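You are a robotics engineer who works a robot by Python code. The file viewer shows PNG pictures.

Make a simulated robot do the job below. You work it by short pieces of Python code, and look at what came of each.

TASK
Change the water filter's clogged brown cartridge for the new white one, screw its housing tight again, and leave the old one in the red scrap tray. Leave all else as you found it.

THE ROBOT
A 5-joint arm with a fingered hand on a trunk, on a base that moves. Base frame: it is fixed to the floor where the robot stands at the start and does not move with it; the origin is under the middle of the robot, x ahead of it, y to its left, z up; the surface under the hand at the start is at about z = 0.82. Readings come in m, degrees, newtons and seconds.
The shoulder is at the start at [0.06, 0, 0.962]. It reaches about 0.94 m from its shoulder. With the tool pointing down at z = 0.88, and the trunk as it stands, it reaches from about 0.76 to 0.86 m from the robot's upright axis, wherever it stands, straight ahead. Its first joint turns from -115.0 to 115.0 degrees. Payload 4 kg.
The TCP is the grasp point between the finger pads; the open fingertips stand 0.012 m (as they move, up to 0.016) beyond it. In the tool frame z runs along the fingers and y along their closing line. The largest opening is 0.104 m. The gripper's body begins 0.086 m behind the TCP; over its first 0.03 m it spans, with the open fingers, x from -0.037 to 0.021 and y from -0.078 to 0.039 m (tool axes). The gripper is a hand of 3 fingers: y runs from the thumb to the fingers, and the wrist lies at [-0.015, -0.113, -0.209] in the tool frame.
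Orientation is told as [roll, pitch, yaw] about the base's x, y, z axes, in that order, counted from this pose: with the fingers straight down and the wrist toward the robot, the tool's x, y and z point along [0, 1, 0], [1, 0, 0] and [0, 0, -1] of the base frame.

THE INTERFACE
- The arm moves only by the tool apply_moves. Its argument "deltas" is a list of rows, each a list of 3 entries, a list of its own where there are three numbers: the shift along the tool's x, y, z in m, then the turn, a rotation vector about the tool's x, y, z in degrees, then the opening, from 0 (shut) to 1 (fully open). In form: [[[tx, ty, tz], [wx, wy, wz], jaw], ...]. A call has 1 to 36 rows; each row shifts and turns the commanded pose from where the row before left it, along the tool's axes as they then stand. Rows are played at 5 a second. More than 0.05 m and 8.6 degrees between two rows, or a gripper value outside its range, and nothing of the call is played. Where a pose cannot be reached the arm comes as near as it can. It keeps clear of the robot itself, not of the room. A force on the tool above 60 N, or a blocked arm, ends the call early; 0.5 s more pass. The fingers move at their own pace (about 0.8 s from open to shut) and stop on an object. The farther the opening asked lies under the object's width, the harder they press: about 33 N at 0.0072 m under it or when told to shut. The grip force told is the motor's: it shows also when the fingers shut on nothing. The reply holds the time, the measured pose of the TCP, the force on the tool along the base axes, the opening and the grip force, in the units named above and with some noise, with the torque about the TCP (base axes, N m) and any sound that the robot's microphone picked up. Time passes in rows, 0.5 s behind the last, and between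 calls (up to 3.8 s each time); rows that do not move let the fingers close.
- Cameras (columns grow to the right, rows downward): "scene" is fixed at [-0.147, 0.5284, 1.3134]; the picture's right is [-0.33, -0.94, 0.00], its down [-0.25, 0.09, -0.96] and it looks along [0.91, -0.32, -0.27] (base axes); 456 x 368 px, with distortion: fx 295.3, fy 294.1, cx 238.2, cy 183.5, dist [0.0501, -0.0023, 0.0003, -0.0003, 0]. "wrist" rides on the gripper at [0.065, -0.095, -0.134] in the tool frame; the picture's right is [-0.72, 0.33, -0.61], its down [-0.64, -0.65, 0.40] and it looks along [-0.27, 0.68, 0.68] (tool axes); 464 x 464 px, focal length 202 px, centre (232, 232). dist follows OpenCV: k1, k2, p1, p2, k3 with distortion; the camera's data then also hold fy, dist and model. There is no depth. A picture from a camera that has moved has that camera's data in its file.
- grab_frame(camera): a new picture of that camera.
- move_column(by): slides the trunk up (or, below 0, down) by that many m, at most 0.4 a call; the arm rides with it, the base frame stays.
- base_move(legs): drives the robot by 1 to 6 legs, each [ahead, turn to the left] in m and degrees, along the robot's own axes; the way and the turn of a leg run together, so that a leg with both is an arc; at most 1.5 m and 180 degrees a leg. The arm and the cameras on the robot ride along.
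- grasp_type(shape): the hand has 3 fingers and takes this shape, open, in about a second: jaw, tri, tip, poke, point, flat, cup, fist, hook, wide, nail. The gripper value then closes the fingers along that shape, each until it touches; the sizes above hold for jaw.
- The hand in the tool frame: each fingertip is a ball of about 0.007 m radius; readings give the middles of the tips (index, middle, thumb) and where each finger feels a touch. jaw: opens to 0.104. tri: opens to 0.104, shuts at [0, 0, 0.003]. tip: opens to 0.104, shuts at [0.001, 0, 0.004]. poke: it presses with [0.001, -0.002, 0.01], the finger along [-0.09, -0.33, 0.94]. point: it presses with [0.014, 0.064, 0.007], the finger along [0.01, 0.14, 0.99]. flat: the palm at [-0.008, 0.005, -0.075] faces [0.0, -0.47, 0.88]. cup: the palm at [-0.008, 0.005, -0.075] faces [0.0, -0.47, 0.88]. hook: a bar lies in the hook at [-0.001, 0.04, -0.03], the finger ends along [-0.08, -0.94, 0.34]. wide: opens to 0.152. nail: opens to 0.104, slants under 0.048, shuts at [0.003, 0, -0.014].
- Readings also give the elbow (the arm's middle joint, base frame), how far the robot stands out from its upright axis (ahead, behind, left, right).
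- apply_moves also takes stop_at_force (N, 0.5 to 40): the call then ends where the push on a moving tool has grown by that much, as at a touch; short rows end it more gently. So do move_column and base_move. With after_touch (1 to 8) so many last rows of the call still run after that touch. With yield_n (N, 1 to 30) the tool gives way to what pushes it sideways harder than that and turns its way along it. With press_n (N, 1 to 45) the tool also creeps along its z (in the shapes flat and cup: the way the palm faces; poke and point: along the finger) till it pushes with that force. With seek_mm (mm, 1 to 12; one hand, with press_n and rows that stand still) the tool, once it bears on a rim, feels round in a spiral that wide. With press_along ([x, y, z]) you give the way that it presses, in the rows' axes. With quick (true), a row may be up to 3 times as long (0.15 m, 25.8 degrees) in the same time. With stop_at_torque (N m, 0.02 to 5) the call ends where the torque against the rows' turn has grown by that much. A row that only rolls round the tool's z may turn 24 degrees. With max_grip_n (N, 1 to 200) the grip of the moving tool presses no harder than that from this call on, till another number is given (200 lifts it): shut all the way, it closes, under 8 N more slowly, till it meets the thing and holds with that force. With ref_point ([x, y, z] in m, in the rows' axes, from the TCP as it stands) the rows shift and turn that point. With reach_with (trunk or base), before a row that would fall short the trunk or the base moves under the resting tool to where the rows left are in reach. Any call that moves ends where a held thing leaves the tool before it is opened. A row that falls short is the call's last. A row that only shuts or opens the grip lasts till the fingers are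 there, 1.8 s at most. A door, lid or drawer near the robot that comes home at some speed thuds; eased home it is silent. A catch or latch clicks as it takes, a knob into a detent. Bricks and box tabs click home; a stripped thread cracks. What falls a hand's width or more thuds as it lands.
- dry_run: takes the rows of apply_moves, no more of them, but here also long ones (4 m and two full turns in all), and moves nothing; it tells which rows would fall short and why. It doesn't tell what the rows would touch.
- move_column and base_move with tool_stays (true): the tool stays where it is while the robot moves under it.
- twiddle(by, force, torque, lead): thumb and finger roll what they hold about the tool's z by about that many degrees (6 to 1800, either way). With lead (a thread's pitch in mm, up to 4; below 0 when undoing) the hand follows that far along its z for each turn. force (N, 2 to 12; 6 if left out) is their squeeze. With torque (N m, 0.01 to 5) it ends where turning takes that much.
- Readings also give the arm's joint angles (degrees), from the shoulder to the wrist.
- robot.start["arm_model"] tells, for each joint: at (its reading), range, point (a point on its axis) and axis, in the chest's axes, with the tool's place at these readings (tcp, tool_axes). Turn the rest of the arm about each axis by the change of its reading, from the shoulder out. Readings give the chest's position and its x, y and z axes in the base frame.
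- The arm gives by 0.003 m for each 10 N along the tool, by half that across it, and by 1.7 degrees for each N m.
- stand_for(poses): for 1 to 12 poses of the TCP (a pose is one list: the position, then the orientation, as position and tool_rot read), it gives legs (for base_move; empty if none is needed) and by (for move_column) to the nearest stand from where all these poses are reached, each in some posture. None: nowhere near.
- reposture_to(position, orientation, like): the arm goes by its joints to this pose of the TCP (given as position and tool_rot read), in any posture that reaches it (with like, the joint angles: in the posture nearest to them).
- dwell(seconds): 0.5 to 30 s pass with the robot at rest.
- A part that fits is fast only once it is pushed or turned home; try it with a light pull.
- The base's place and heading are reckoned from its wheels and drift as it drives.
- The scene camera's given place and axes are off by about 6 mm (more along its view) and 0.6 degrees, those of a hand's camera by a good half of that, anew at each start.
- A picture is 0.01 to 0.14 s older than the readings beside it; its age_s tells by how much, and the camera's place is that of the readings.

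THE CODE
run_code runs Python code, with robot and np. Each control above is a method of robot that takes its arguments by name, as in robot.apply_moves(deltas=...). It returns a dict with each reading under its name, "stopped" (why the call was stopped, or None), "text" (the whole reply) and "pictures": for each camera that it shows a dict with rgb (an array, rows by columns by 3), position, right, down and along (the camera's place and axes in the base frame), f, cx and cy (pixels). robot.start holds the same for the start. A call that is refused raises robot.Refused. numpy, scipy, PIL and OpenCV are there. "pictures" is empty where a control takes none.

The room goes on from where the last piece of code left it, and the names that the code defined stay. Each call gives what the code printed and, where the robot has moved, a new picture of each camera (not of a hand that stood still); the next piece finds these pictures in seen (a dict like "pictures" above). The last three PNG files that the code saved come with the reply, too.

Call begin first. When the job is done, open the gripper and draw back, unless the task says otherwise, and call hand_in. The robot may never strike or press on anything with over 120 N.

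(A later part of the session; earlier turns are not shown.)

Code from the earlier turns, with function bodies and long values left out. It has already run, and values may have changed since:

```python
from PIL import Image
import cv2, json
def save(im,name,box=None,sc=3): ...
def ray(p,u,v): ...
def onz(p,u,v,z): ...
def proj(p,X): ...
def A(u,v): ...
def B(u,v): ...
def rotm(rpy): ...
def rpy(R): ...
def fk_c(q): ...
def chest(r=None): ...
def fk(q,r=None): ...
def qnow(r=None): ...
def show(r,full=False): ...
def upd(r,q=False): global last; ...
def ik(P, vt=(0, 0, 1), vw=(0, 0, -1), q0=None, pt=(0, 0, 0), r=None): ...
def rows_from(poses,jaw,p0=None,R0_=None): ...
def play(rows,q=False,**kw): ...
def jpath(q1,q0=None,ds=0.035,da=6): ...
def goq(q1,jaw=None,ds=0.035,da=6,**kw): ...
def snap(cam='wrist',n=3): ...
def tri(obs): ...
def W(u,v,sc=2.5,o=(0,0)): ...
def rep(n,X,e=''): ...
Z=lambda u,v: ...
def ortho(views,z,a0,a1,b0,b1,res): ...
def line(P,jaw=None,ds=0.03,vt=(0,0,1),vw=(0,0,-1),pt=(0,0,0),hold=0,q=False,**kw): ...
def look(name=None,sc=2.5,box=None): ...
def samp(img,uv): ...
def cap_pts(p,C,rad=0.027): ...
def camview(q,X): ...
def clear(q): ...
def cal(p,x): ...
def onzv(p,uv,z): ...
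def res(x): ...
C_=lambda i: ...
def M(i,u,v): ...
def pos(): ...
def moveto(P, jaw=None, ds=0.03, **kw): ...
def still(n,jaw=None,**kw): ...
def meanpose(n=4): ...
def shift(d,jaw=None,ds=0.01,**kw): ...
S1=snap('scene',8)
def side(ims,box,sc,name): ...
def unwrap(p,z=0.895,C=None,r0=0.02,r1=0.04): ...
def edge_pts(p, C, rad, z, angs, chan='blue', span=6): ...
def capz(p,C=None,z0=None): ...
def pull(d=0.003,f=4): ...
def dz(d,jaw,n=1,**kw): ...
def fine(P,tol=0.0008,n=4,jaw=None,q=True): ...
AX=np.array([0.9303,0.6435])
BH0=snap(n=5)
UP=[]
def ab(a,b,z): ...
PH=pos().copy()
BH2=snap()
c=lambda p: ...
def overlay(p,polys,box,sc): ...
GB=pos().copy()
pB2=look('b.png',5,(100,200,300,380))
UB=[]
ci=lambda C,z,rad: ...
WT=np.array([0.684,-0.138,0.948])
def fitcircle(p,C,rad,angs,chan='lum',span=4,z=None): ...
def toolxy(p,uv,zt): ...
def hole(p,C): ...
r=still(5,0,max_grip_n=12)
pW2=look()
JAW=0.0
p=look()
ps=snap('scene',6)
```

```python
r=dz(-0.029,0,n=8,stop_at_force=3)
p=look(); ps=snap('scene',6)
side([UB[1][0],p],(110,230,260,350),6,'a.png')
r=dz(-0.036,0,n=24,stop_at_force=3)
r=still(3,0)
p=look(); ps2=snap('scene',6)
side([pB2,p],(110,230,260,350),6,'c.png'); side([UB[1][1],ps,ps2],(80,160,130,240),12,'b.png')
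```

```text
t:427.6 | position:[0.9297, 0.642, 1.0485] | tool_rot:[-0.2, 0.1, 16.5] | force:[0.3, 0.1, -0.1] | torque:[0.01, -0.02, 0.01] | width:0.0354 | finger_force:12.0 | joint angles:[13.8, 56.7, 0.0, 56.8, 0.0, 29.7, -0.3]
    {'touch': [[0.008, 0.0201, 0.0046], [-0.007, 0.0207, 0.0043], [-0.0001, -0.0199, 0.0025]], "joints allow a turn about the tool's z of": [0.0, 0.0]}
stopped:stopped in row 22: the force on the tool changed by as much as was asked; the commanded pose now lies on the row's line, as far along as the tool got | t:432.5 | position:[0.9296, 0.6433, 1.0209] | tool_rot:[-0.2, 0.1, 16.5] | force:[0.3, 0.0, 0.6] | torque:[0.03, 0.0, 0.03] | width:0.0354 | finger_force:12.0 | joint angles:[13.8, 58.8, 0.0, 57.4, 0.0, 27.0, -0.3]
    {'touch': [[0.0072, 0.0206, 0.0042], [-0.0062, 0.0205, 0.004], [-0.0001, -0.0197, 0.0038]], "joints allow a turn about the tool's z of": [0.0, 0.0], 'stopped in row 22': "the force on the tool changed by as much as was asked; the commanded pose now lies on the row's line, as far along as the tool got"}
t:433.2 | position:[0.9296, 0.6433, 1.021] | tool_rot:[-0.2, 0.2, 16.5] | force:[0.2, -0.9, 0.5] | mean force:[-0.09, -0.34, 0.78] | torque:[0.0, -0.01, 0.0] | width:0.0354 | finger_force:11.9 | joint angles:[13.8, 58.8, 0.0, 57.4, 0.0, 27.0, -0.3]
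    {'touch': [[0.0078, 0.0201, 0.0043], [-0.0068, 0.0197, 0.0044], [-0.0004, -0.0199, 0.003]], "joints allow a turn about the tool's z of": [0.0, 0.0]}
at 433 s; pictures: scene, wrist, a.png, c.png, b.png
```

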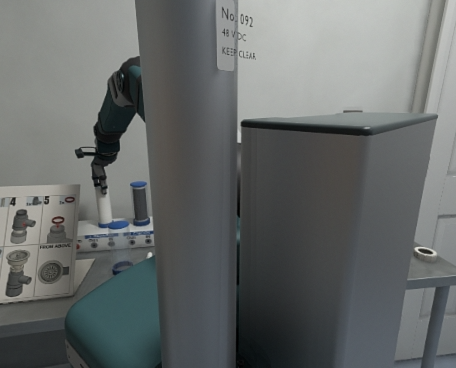

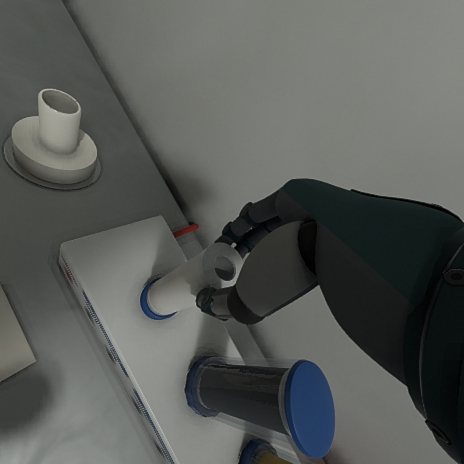

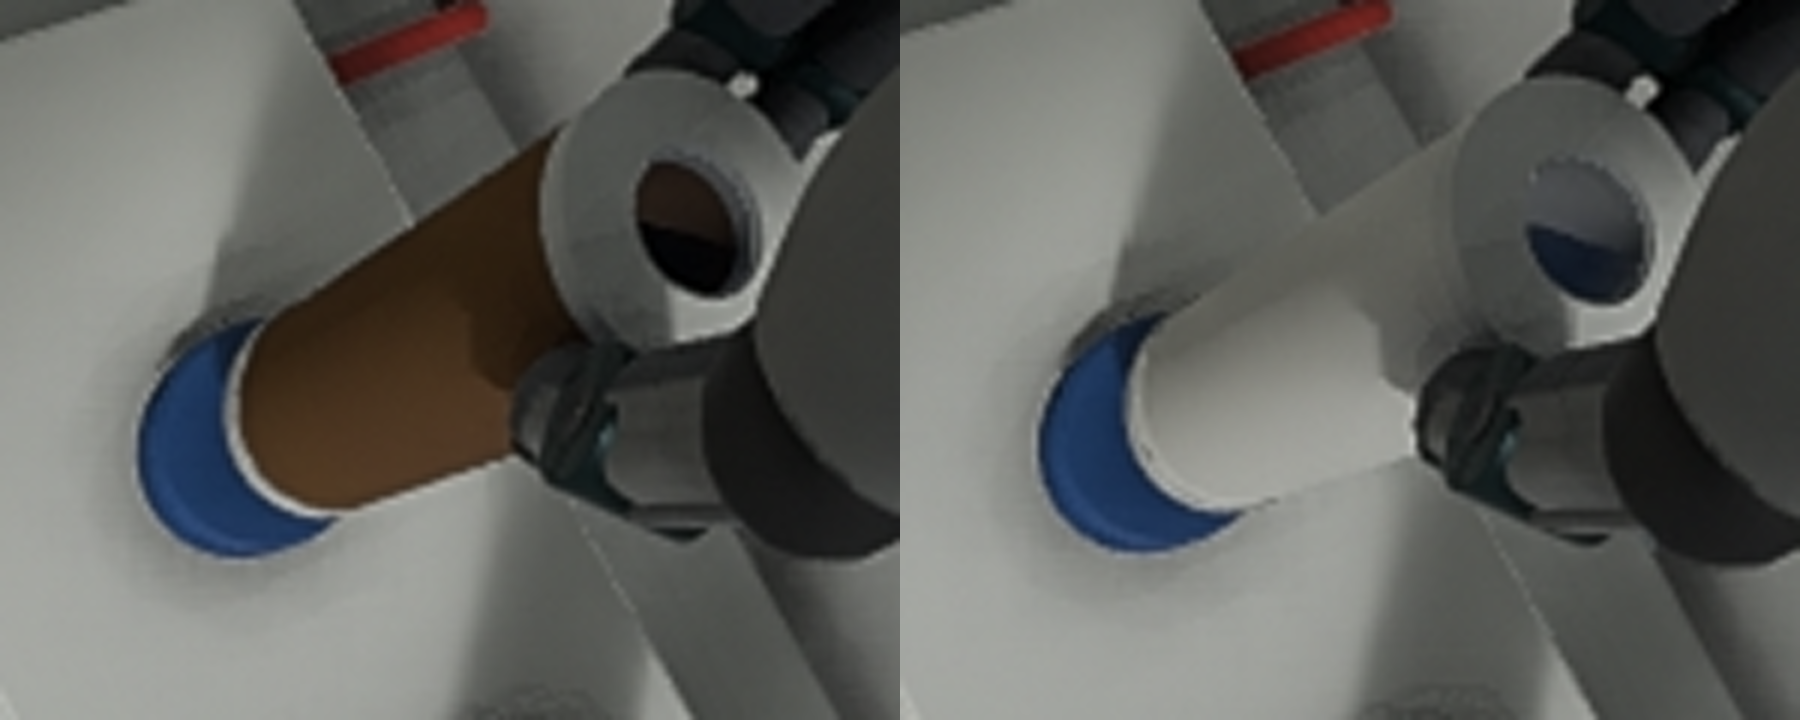

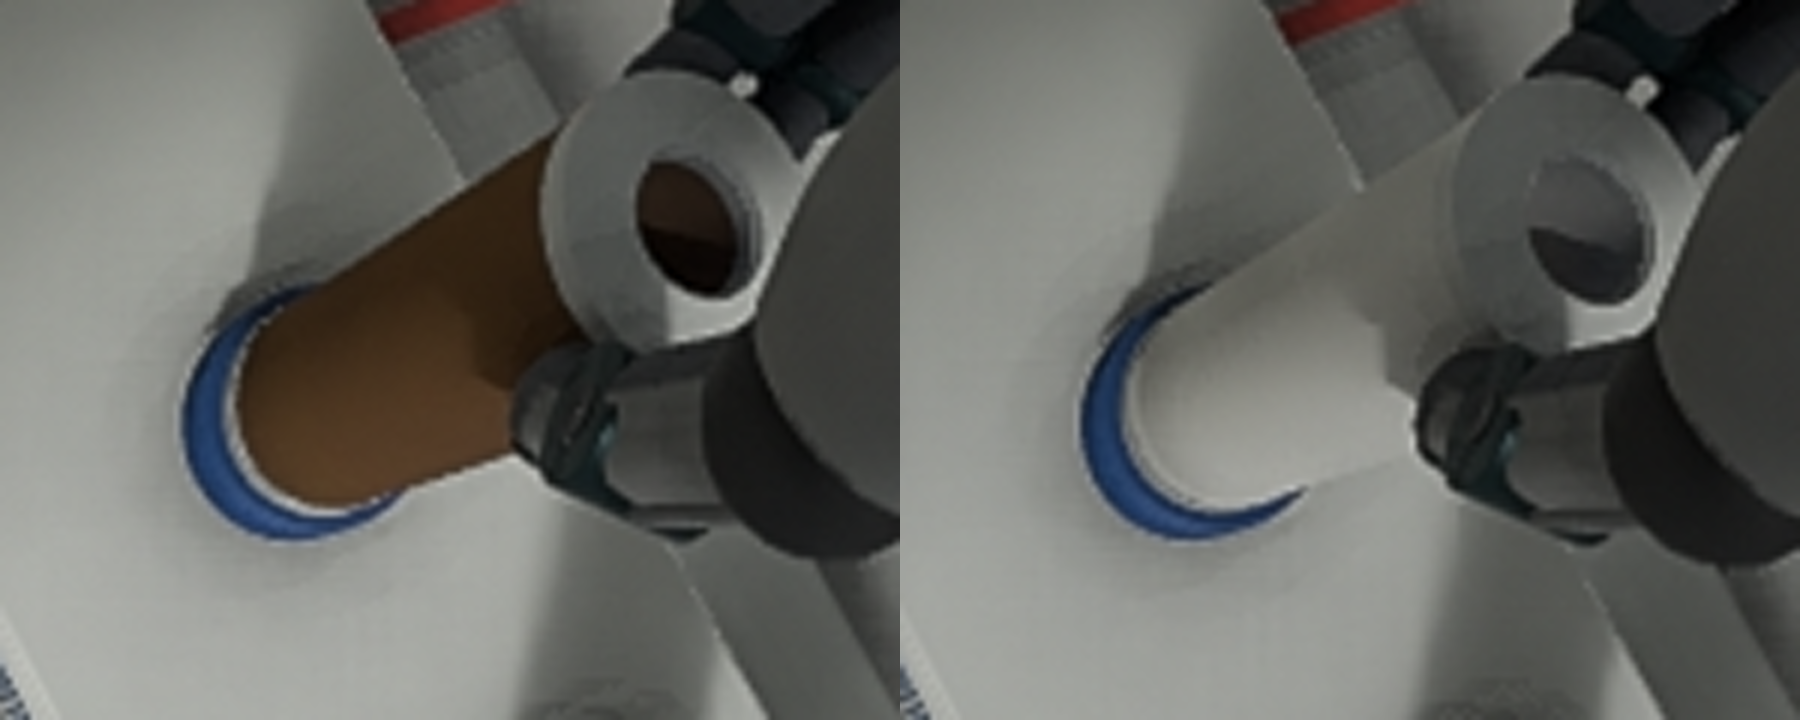

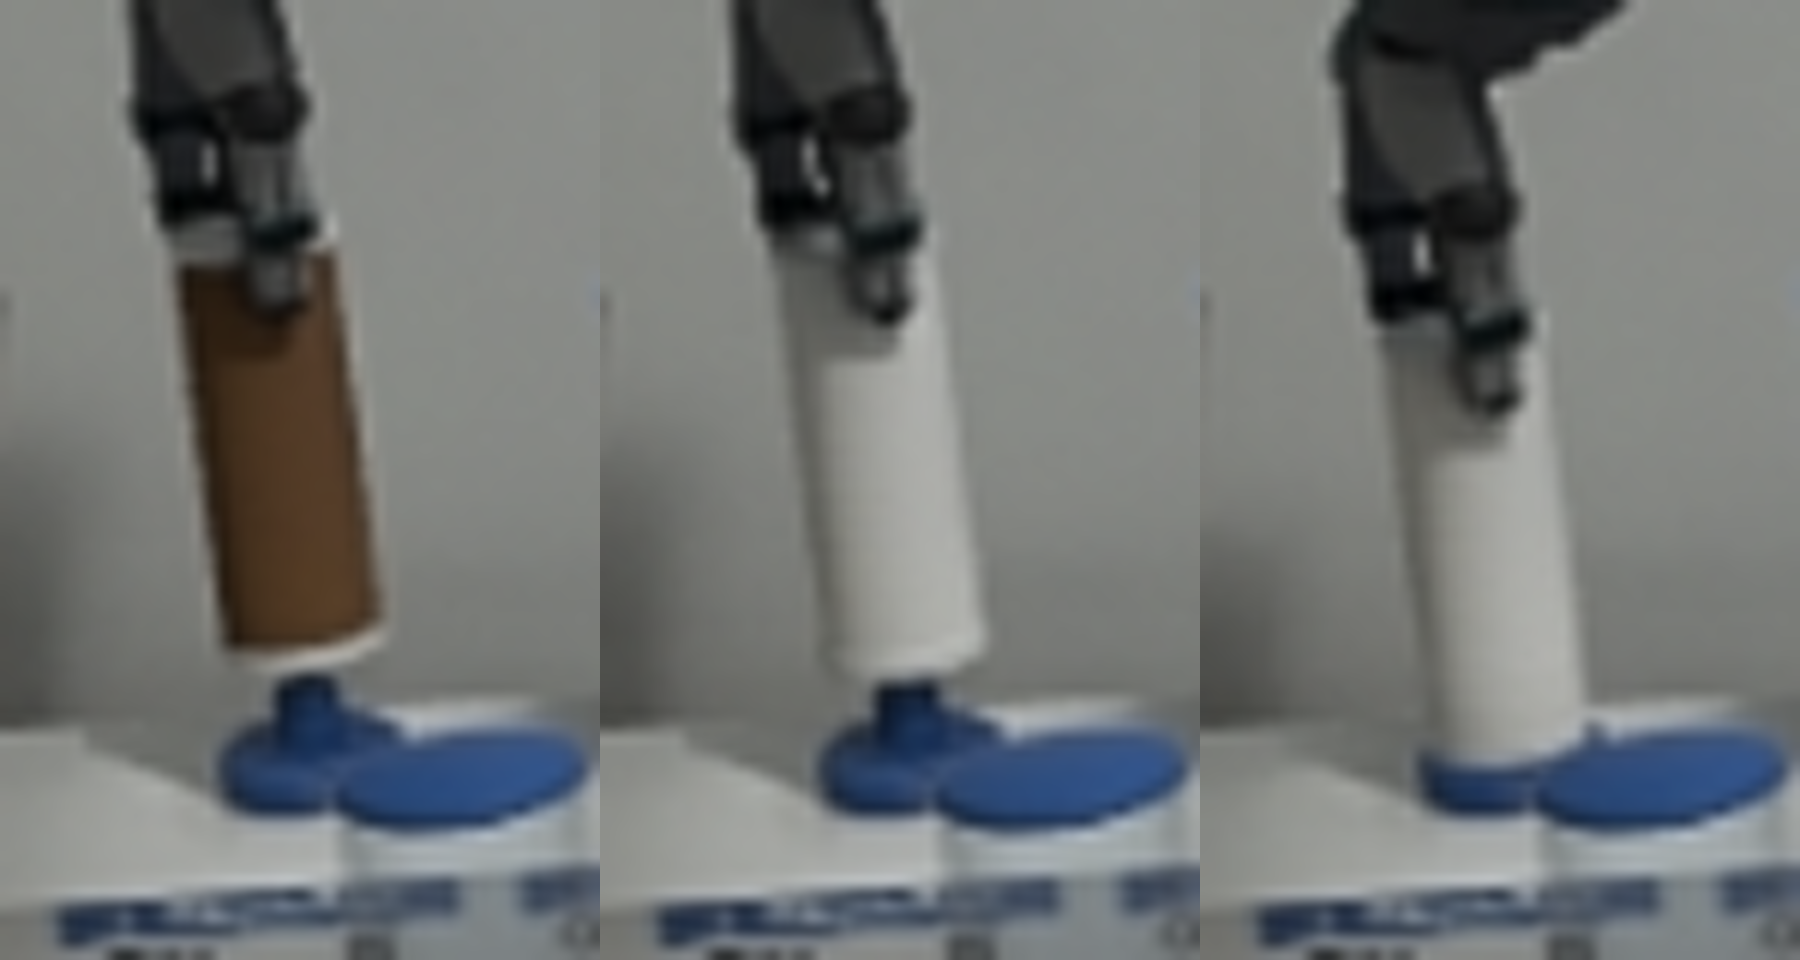

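```python
JAW=0.8
play([[[0,0,0],[0,0,0],j] for j in (0.32,0.38,0.44,0.52,0.6,0.7,0.8,0.8)],q=True)
dz(0.07,JAW,n=7,q=True); p=look()
print(fitcircle(p,np.array([*AX,1.027]),.0218,np.arange(0,360,8)))
moveto(ab(.76,.75,1.14),q=True)
moveto([*PH[:2],1.12],q=True)
moveto([*PH[:2],1.0],ds=.015,q=True); fine([*PH[:2],1.0],q=True)
moveto(PH,ds=.008,stop_at_force=3,q=True); fine(PH,q=False)
p=look(); side([BH2,p],(120,210,280,350),5.5,'a.png')
```

```text
(array([0.9309, 0.6441, 0.0222]), np.float64(0.0007744970482486147))
t:448.5 | position:[0.7161, 0.5937, 0.9534] | tool_rot:[0.1, 0.0, 17.3] | force:[-0.2, -0.6, 0.1] | torque:[0.01, 0.02, 0.0] | width:0.0835 | finger_force:0.1 | joint angles:[12.6, 36.2, 0.0, 116.8, 0.0, -9.9, 0.2]
    {"joints allow a turn about the tool's z of": [0.0, 0.0]}
at 449 s; pictures: scene, wrist, a.png
```

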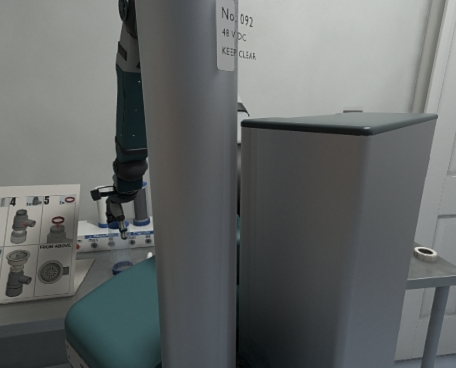

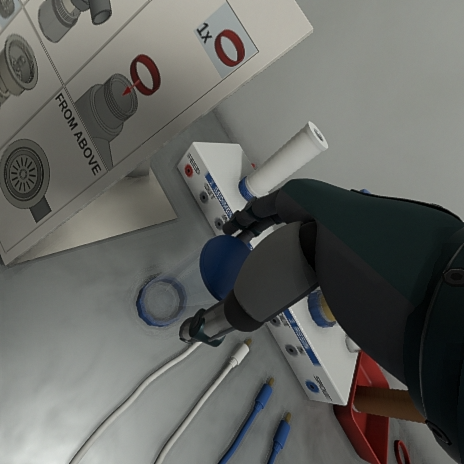

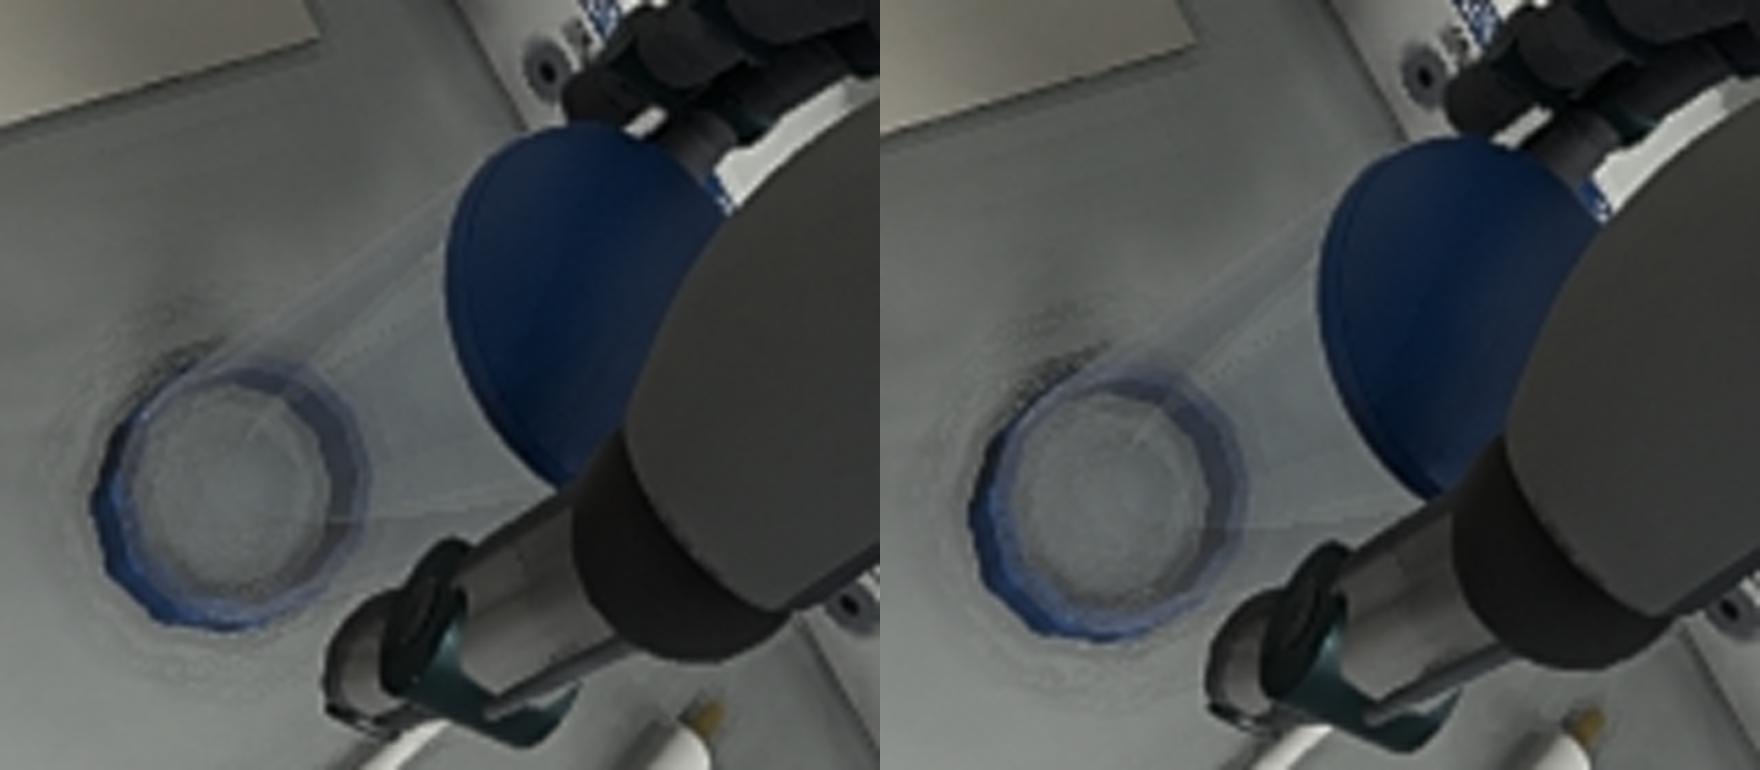

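```python
dz(0.003,JAW,q=True)
for j in (0.66,0.58,0.54,0.50,0.47):
    r=still(3,j,q=True); print(j,r['fingertips'],r.get('touch'),r['finger_force'],r['mean force'],r['torque'])
r=still(5,0,max_grip_n=15); print(r['fingertips'])
GH2=pos().copy(); JAW=0.0
dz(0.03,0,n=8)
p=look(); side([UP[3][0],p],(120,210,280,350),5.5,'a.png')
```

```text
0.66 [[0.009, 0.0418, 0.0036], [-0.009, 0.0408, 0.0039], [-0.0001, -0.043, 0.0025]] None 0.0 [-0.06, -0.19, -0.1] [0.01, -0.01, -0.02]
0.58 [[0.0097, 0.0375, 0.0048], [-0.0094, 0.0372, 0.0043], [0.0006, -0.0388, 0.0035]] None 0.1 [-0.02, -0.08, 0.1] [-0.03, 0.04, 0.01]
0.54 [[0.0092, 0.035, 0.0044], [-0.0091, 0.0358, 0.0042], [0.0003, -0.0355, 0.003]] None 0.0 [-0.05, -0.22, 0.07] [0.0, -0.01, 0.0]
0.5 [[0.009, 0.0331, 0.0037], [-0.0092, 0.033, 0.0031], [-0.0004, -0.0335, 0.0034]] [[0.0077, 0.0267, 0.0038], [-0.0068, 0.0276, 0.0041], [0.0011, -0.0281, 0.0023]] 1.6 [-0.27, -0.21, 0.09] [-0.03, 0.0, 0.02]
0.47 [[0.0086, 0.0314, 0.0039], [-0.0093, 0.0323, 0.0043], [-0.0004, -0.0335, 0.0034]] [[0.0079, 0.027, 0.0046], [-0.0073, 0.0263, 0.0037], [-0.0001, -0.0272, 0.0029]] 7.7 [-0.12, -0.12, -0.3] [0.02, 0.0, -0.03]
t:456.3 | position:[0.7175, 0.5927, 0.9574] | tool_rot:[0.1, 0.0, 17.3] | force:[-1.2, -1.1, 0.5] | mean force:[-0.15, 0.0, 0.31] | torque:[0.05, 0.0, 0.01] | width:0.0485 | finger_force:15.0 | joint angles:[12.5, 35.9, 0.0, 116.8, 0.0, -9.7, 0.2]
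    {'touch': [[0.0084, 0.0289, 0.0037], [-0.0071, 0.0273, 0.0036], [0.0014, -0.0265, 0.0034]], "joints allow a turn about the tool's z of": [0.0, 0.0]}
[[0.0086, 0.0314, 0.0039], [-0.0093, 0.0323, 0.0043], [-0.0003, -0.0325, 0.0034]]
t:458.2 | position:[0.7146, 0.5911, 0.9858] | tool_rot:[0.1, -0.1, 17.3] | force:[0.3, 0.3, -0.3] | torque:[-0.03, -0.01, 0.03] | width:0.0484 | finger_force:14.8 | joint angles:[12.6, 31.3, 0.0, 117.6, 0.0, -6.0, 0.2]
    {'touch': [[0.0076, 0.0283, 0.0041], [-0.0066, 0.0276, 0.0044], [0.0018, -0.0265, 0.0027]], "joints allow a turn about the tool's z of": [0.0, 0.0]}
at 458 s; pictures: scene, wrist, a.png
```

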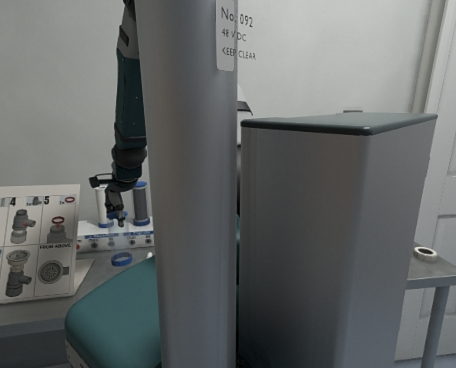

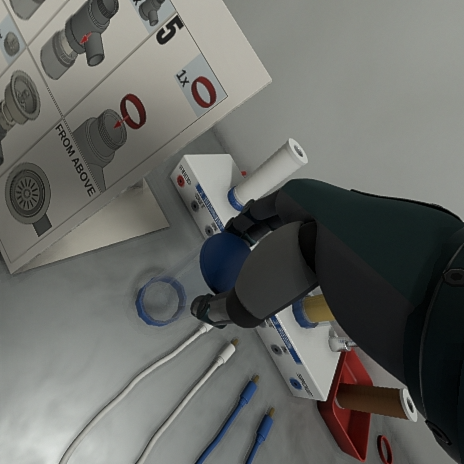

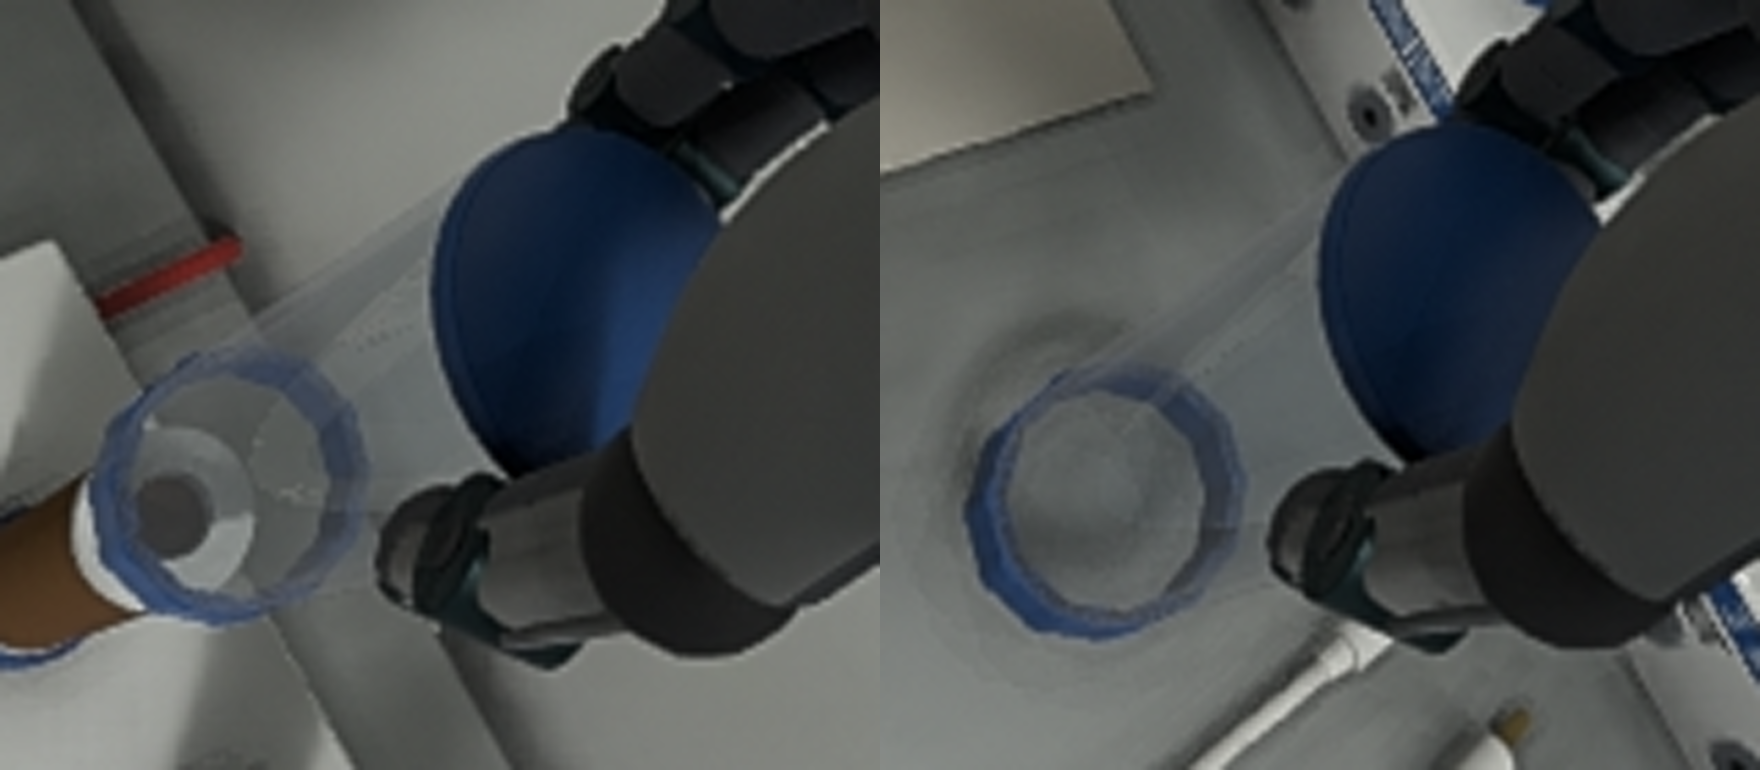

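```python
moveto([*PH[:2],1.20],ds=.015,q=True)
moveto(ab(.72,.73,1.205),ds=.02,q=True)
moveto([*AX,1.20],ds=.015,q=True); moveto([*AX,1.178],ds=.008,q=True); fine([*AX,1.178],q=False)
p=look(); ps=snap('scene',8); P=pos()
o1=overlay(p,[ci(P,P[2]-.137,.031),ci(P,P[2]-.137+.016,.031),ci(AX,1.027,.022)],np.array([110,250,210,350]),9)
o2=cv2.resize(p['rgb'][250:350,110:210],None,fx=9,fy=9,interpolation=cv2.INTER_CUBIC)
Image.fromarray(np.hstack([o1,o2])).save('a.png'); side([UP[2][1],ps],(80,140,130,220),12,'b.png')
```

```text
t:468.7 | position:[0.931, 0.6427, 1.1779] | tool_rot:[-0.1, 0.1, 16.4] | force:[0.5, -0.1, -1.0] | torque:[0.03, 0.02, -0.01] | width:0.0479 | finger_force:15.1 | joint angles:[13.8, 51.4, 0.0, 45.3, 0.0, 46.4, -0.2]
    {'touch': [[0.0071, 0.0281, 0.0033], [-0.0068, 0.0276, 0.0049], [0.0009, -0.0267, 0.0025]], "joints allow a turn about the tool's z of": [0.0, 0.0]}
at 469 s; pictures: scene, wrist, a.png, b.png
```

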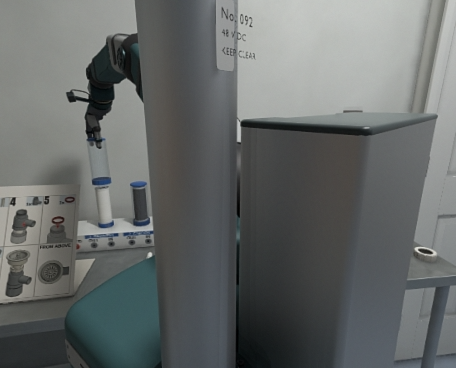

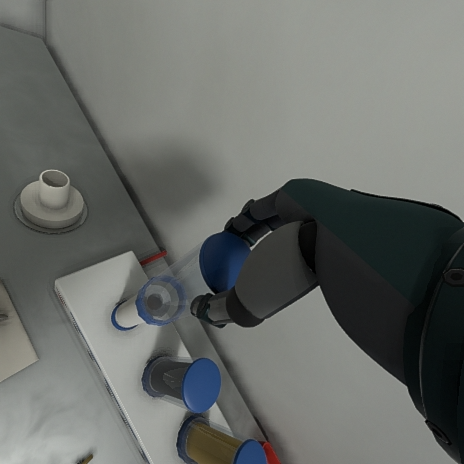

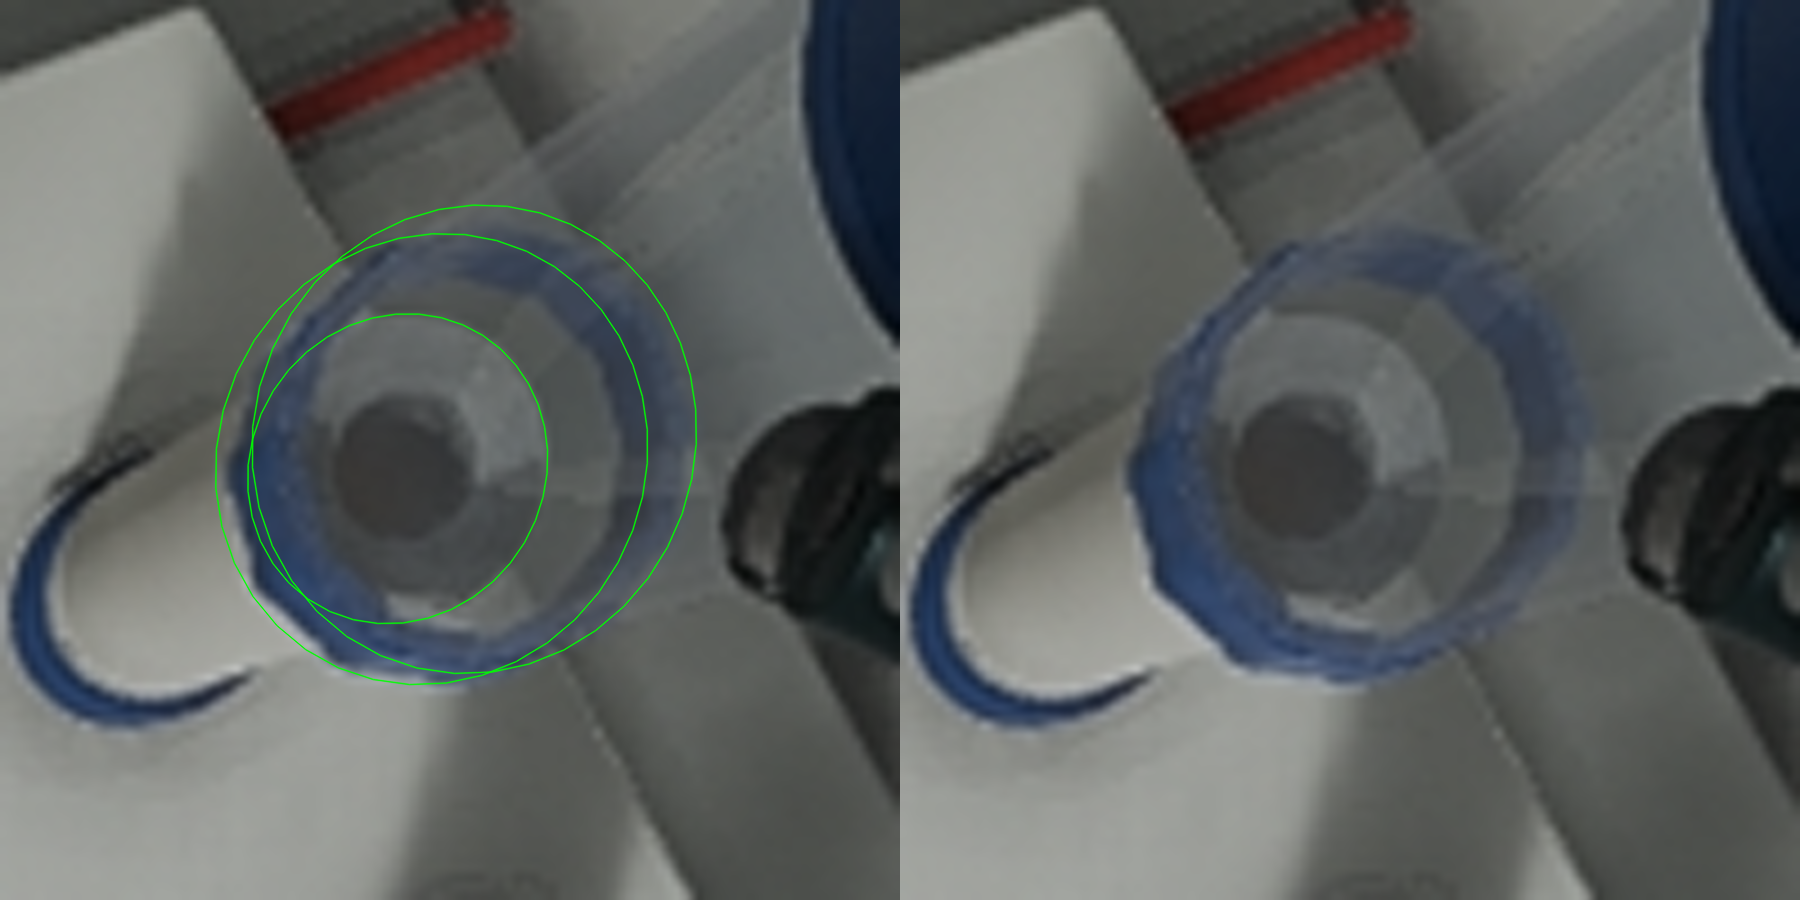

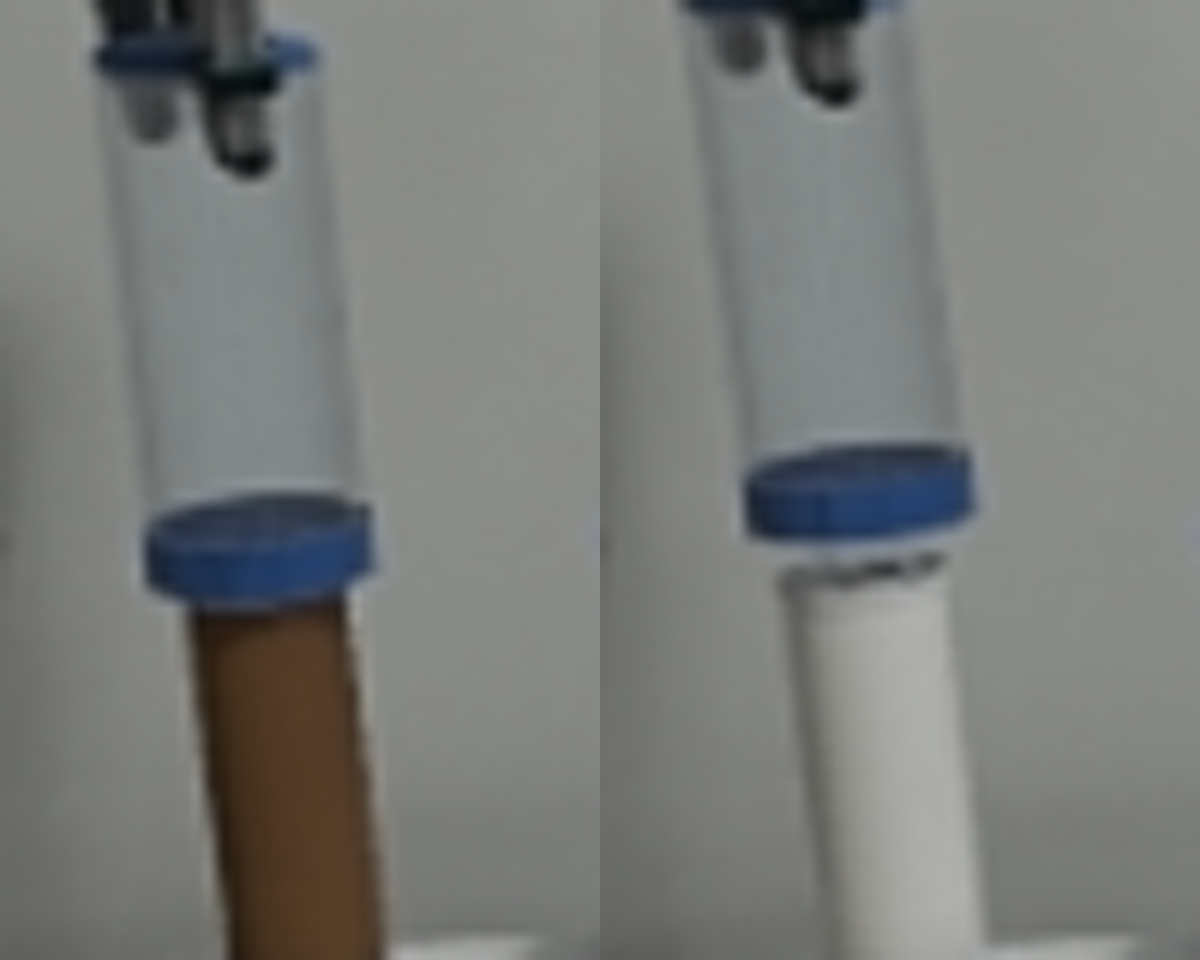

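```python
play([[[0.001,0,0],[0,0,0],0]],q=True)
r=dz(-0.035,0,n=18,stop_at_force=2.5)
ps=snap('scene',6); p1=look()
if not r['stopped']:
    r=dz(-0.09,0,n=24,stop_at_force=3)
ps2=snap('scene',6); p2=look()
side([ps,ps2],(80,140,130,240),10,'b.png'); side([p1,p2],(110,230,260,350),6,'a.png')
```

```text
t:473.5 | position:[0.9299, 0.6449, 1.1442] | tool_rot:[0.0, 0.1, 16.5] | force:[-0.1, 0.5, -0.9] | torque:[0.02, -0.01, 0.02] | width:0.0481 | finger_force:14.8 | joint angles:[13.7, 51.7, 0.0, 50.2, 0.0, 41.1, 0.0]
    {'touch': [[0.0078, 0.0277, 0.0044], [-0.007, 0.0286, 0.0037], [0.0011, -0.0271, 0.0033]], "joints allow a turn about the tool's z of": [0.0, 0.0]}
t:478.7 | position:[0.9301, 0.6459, 1.0535] | tool_rot:[0.0, 0.1, 16.5] | force:[-0.1, 0.3, -0.6] | torque:[0.03, 0.03, -0.01] | width:0.0481 | finger_force:14.6 | joint angles:[13.7, 56.2, 0.0, 56.7, 0.0, 30.1, -0.1]
    {'touch': [[0.0085, 0.0287, 0.004], [-0.0065, 0.0283, 0.0035], [0.001, -0.0269, 0.0031]], "joints allow a turn about the tool's z of": [0.0, 0.0]}
at 479 s; pictures: scene, wrist, b.png, a.png
```

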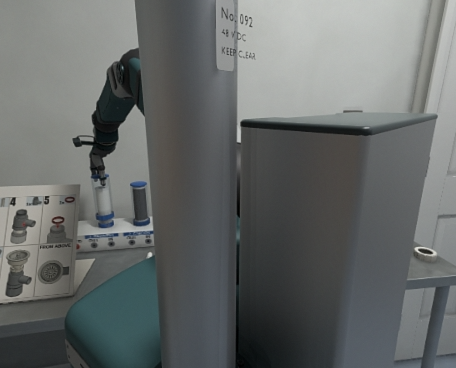

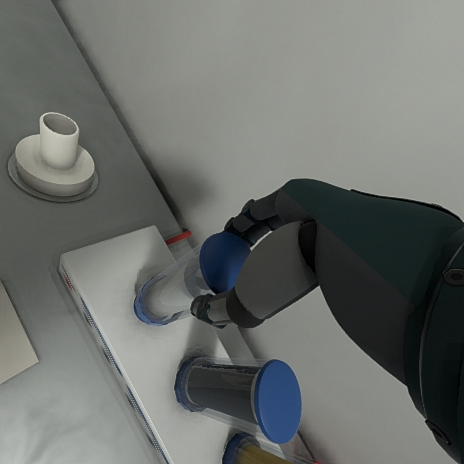

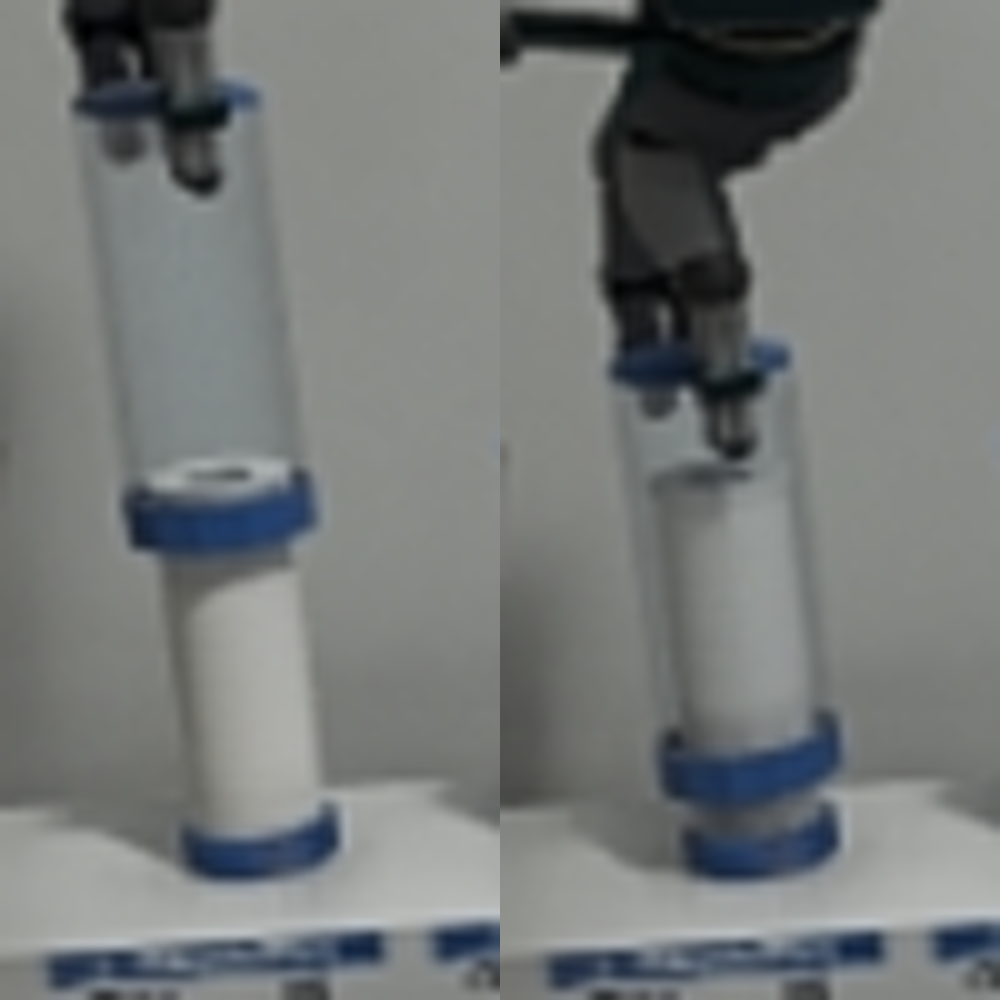

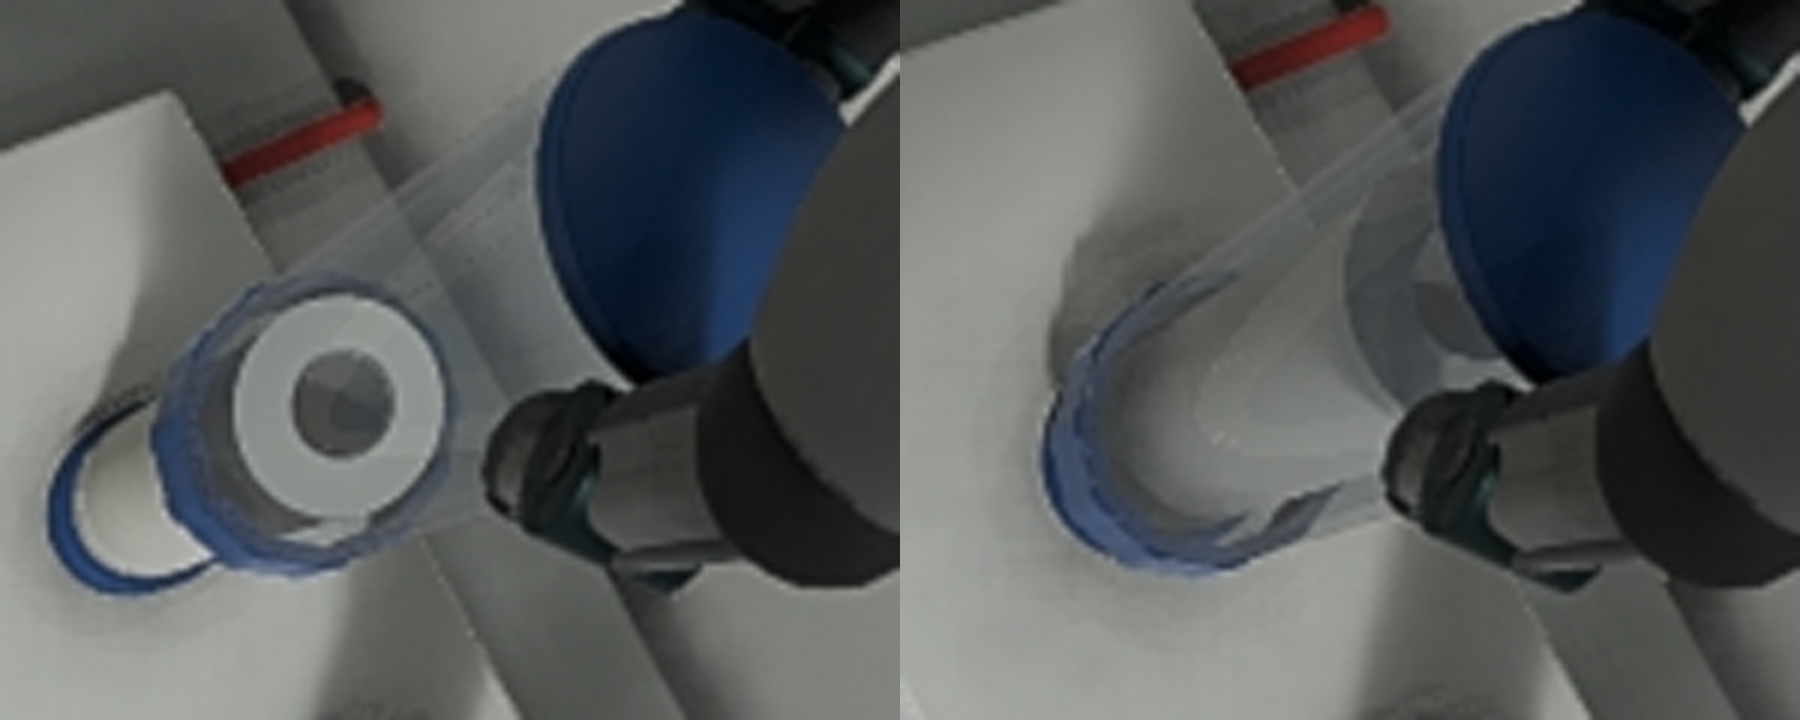

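```python
play([[[-0.0012,0,0],[0,0,0],0]])
r=dz(-0.028,0,n=22,stop_at_force=3)
r=still(3,0)
ps=snap('scene',8); p=look()
side([S1,ps],(80,150,155,240),10,'b.png'); side([BH0,p],(110,230,260,350),6,'a.png')
```

```text
t:479.3 | position:[0.9308, 0.6422, 1.0529] | tool_rot:[-0.1, 0.1, 16.4] | force:[-0.4, -0.8, -1.7] | torque:[-0.03, 0.0, -0.03] | width:0.0481 | finger_force:15.1 | joint angles:[13.8, 56.4, 0.0, 56.6, 0.0, 30.1, -0.1]
    {'touch': [[0.0081, 0.0277, 0.0048], [-0.0067, 0.0275, 0.0036], [0.0012, -0.0274, 0.0031]], "joints allow a turn about the tool's z of": [0.0, 0.0]}
stopped:stopped in row 21: the force on the tool changed by as much as was asked; the commanded pose now lies on the row's line, as far along as the tool got | t:484.1 | position:[0.9312, 0.6442, 1.0304] | tool_rot:[-0.1, -0.1, 16.4] | force:[-0.4, -1.3, 1.0] | torque:[0.01, -0.12, 0.01] | width:0.0479 | finger_force:14.8 | joint angles:[13.8, 57.9, 0.0, 57.6, 0.0, 27.4, -0.1]
    {'touch': [[0.0082, 0.0265, 0.0037], [-0.0072, 0.0263, 0.0036], [0.0012, -0.0283, 0.0029]], "joints allow a turn about the tool's z of": [0.0, 0.0], 'stopped in row 21': "the force on the tool changed by as much as was asked; the commanded pose now lies on the row's line, as far along as the tool got"}
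t:484.7 | position:[0.9312, 0.6442, 1.0304] | tool_rot:[-0.1, -0.1, 16.4] | force:[-0.9, -0.2, 0.9] | mean force:[-0.76, -1.02, 0.43] | torque:[0.06, -0.1, -0.01] | width:0.0479 | finger_force:15.0 | joint angles:[13.8, 57.9, 0.0, 57.6, 0.0, 27.4, -0.1]
    {'touch': [[0.0082, 0.0277, 0.0037], [-0.007, 0.0269, 0.0042], [0.0006, -0.0285, 0.0028]], "joints allow a turn about the tool's z of": [0.0, 0.0]}
at 485 s; pictures: scene, wrist, b.png, a.png
```

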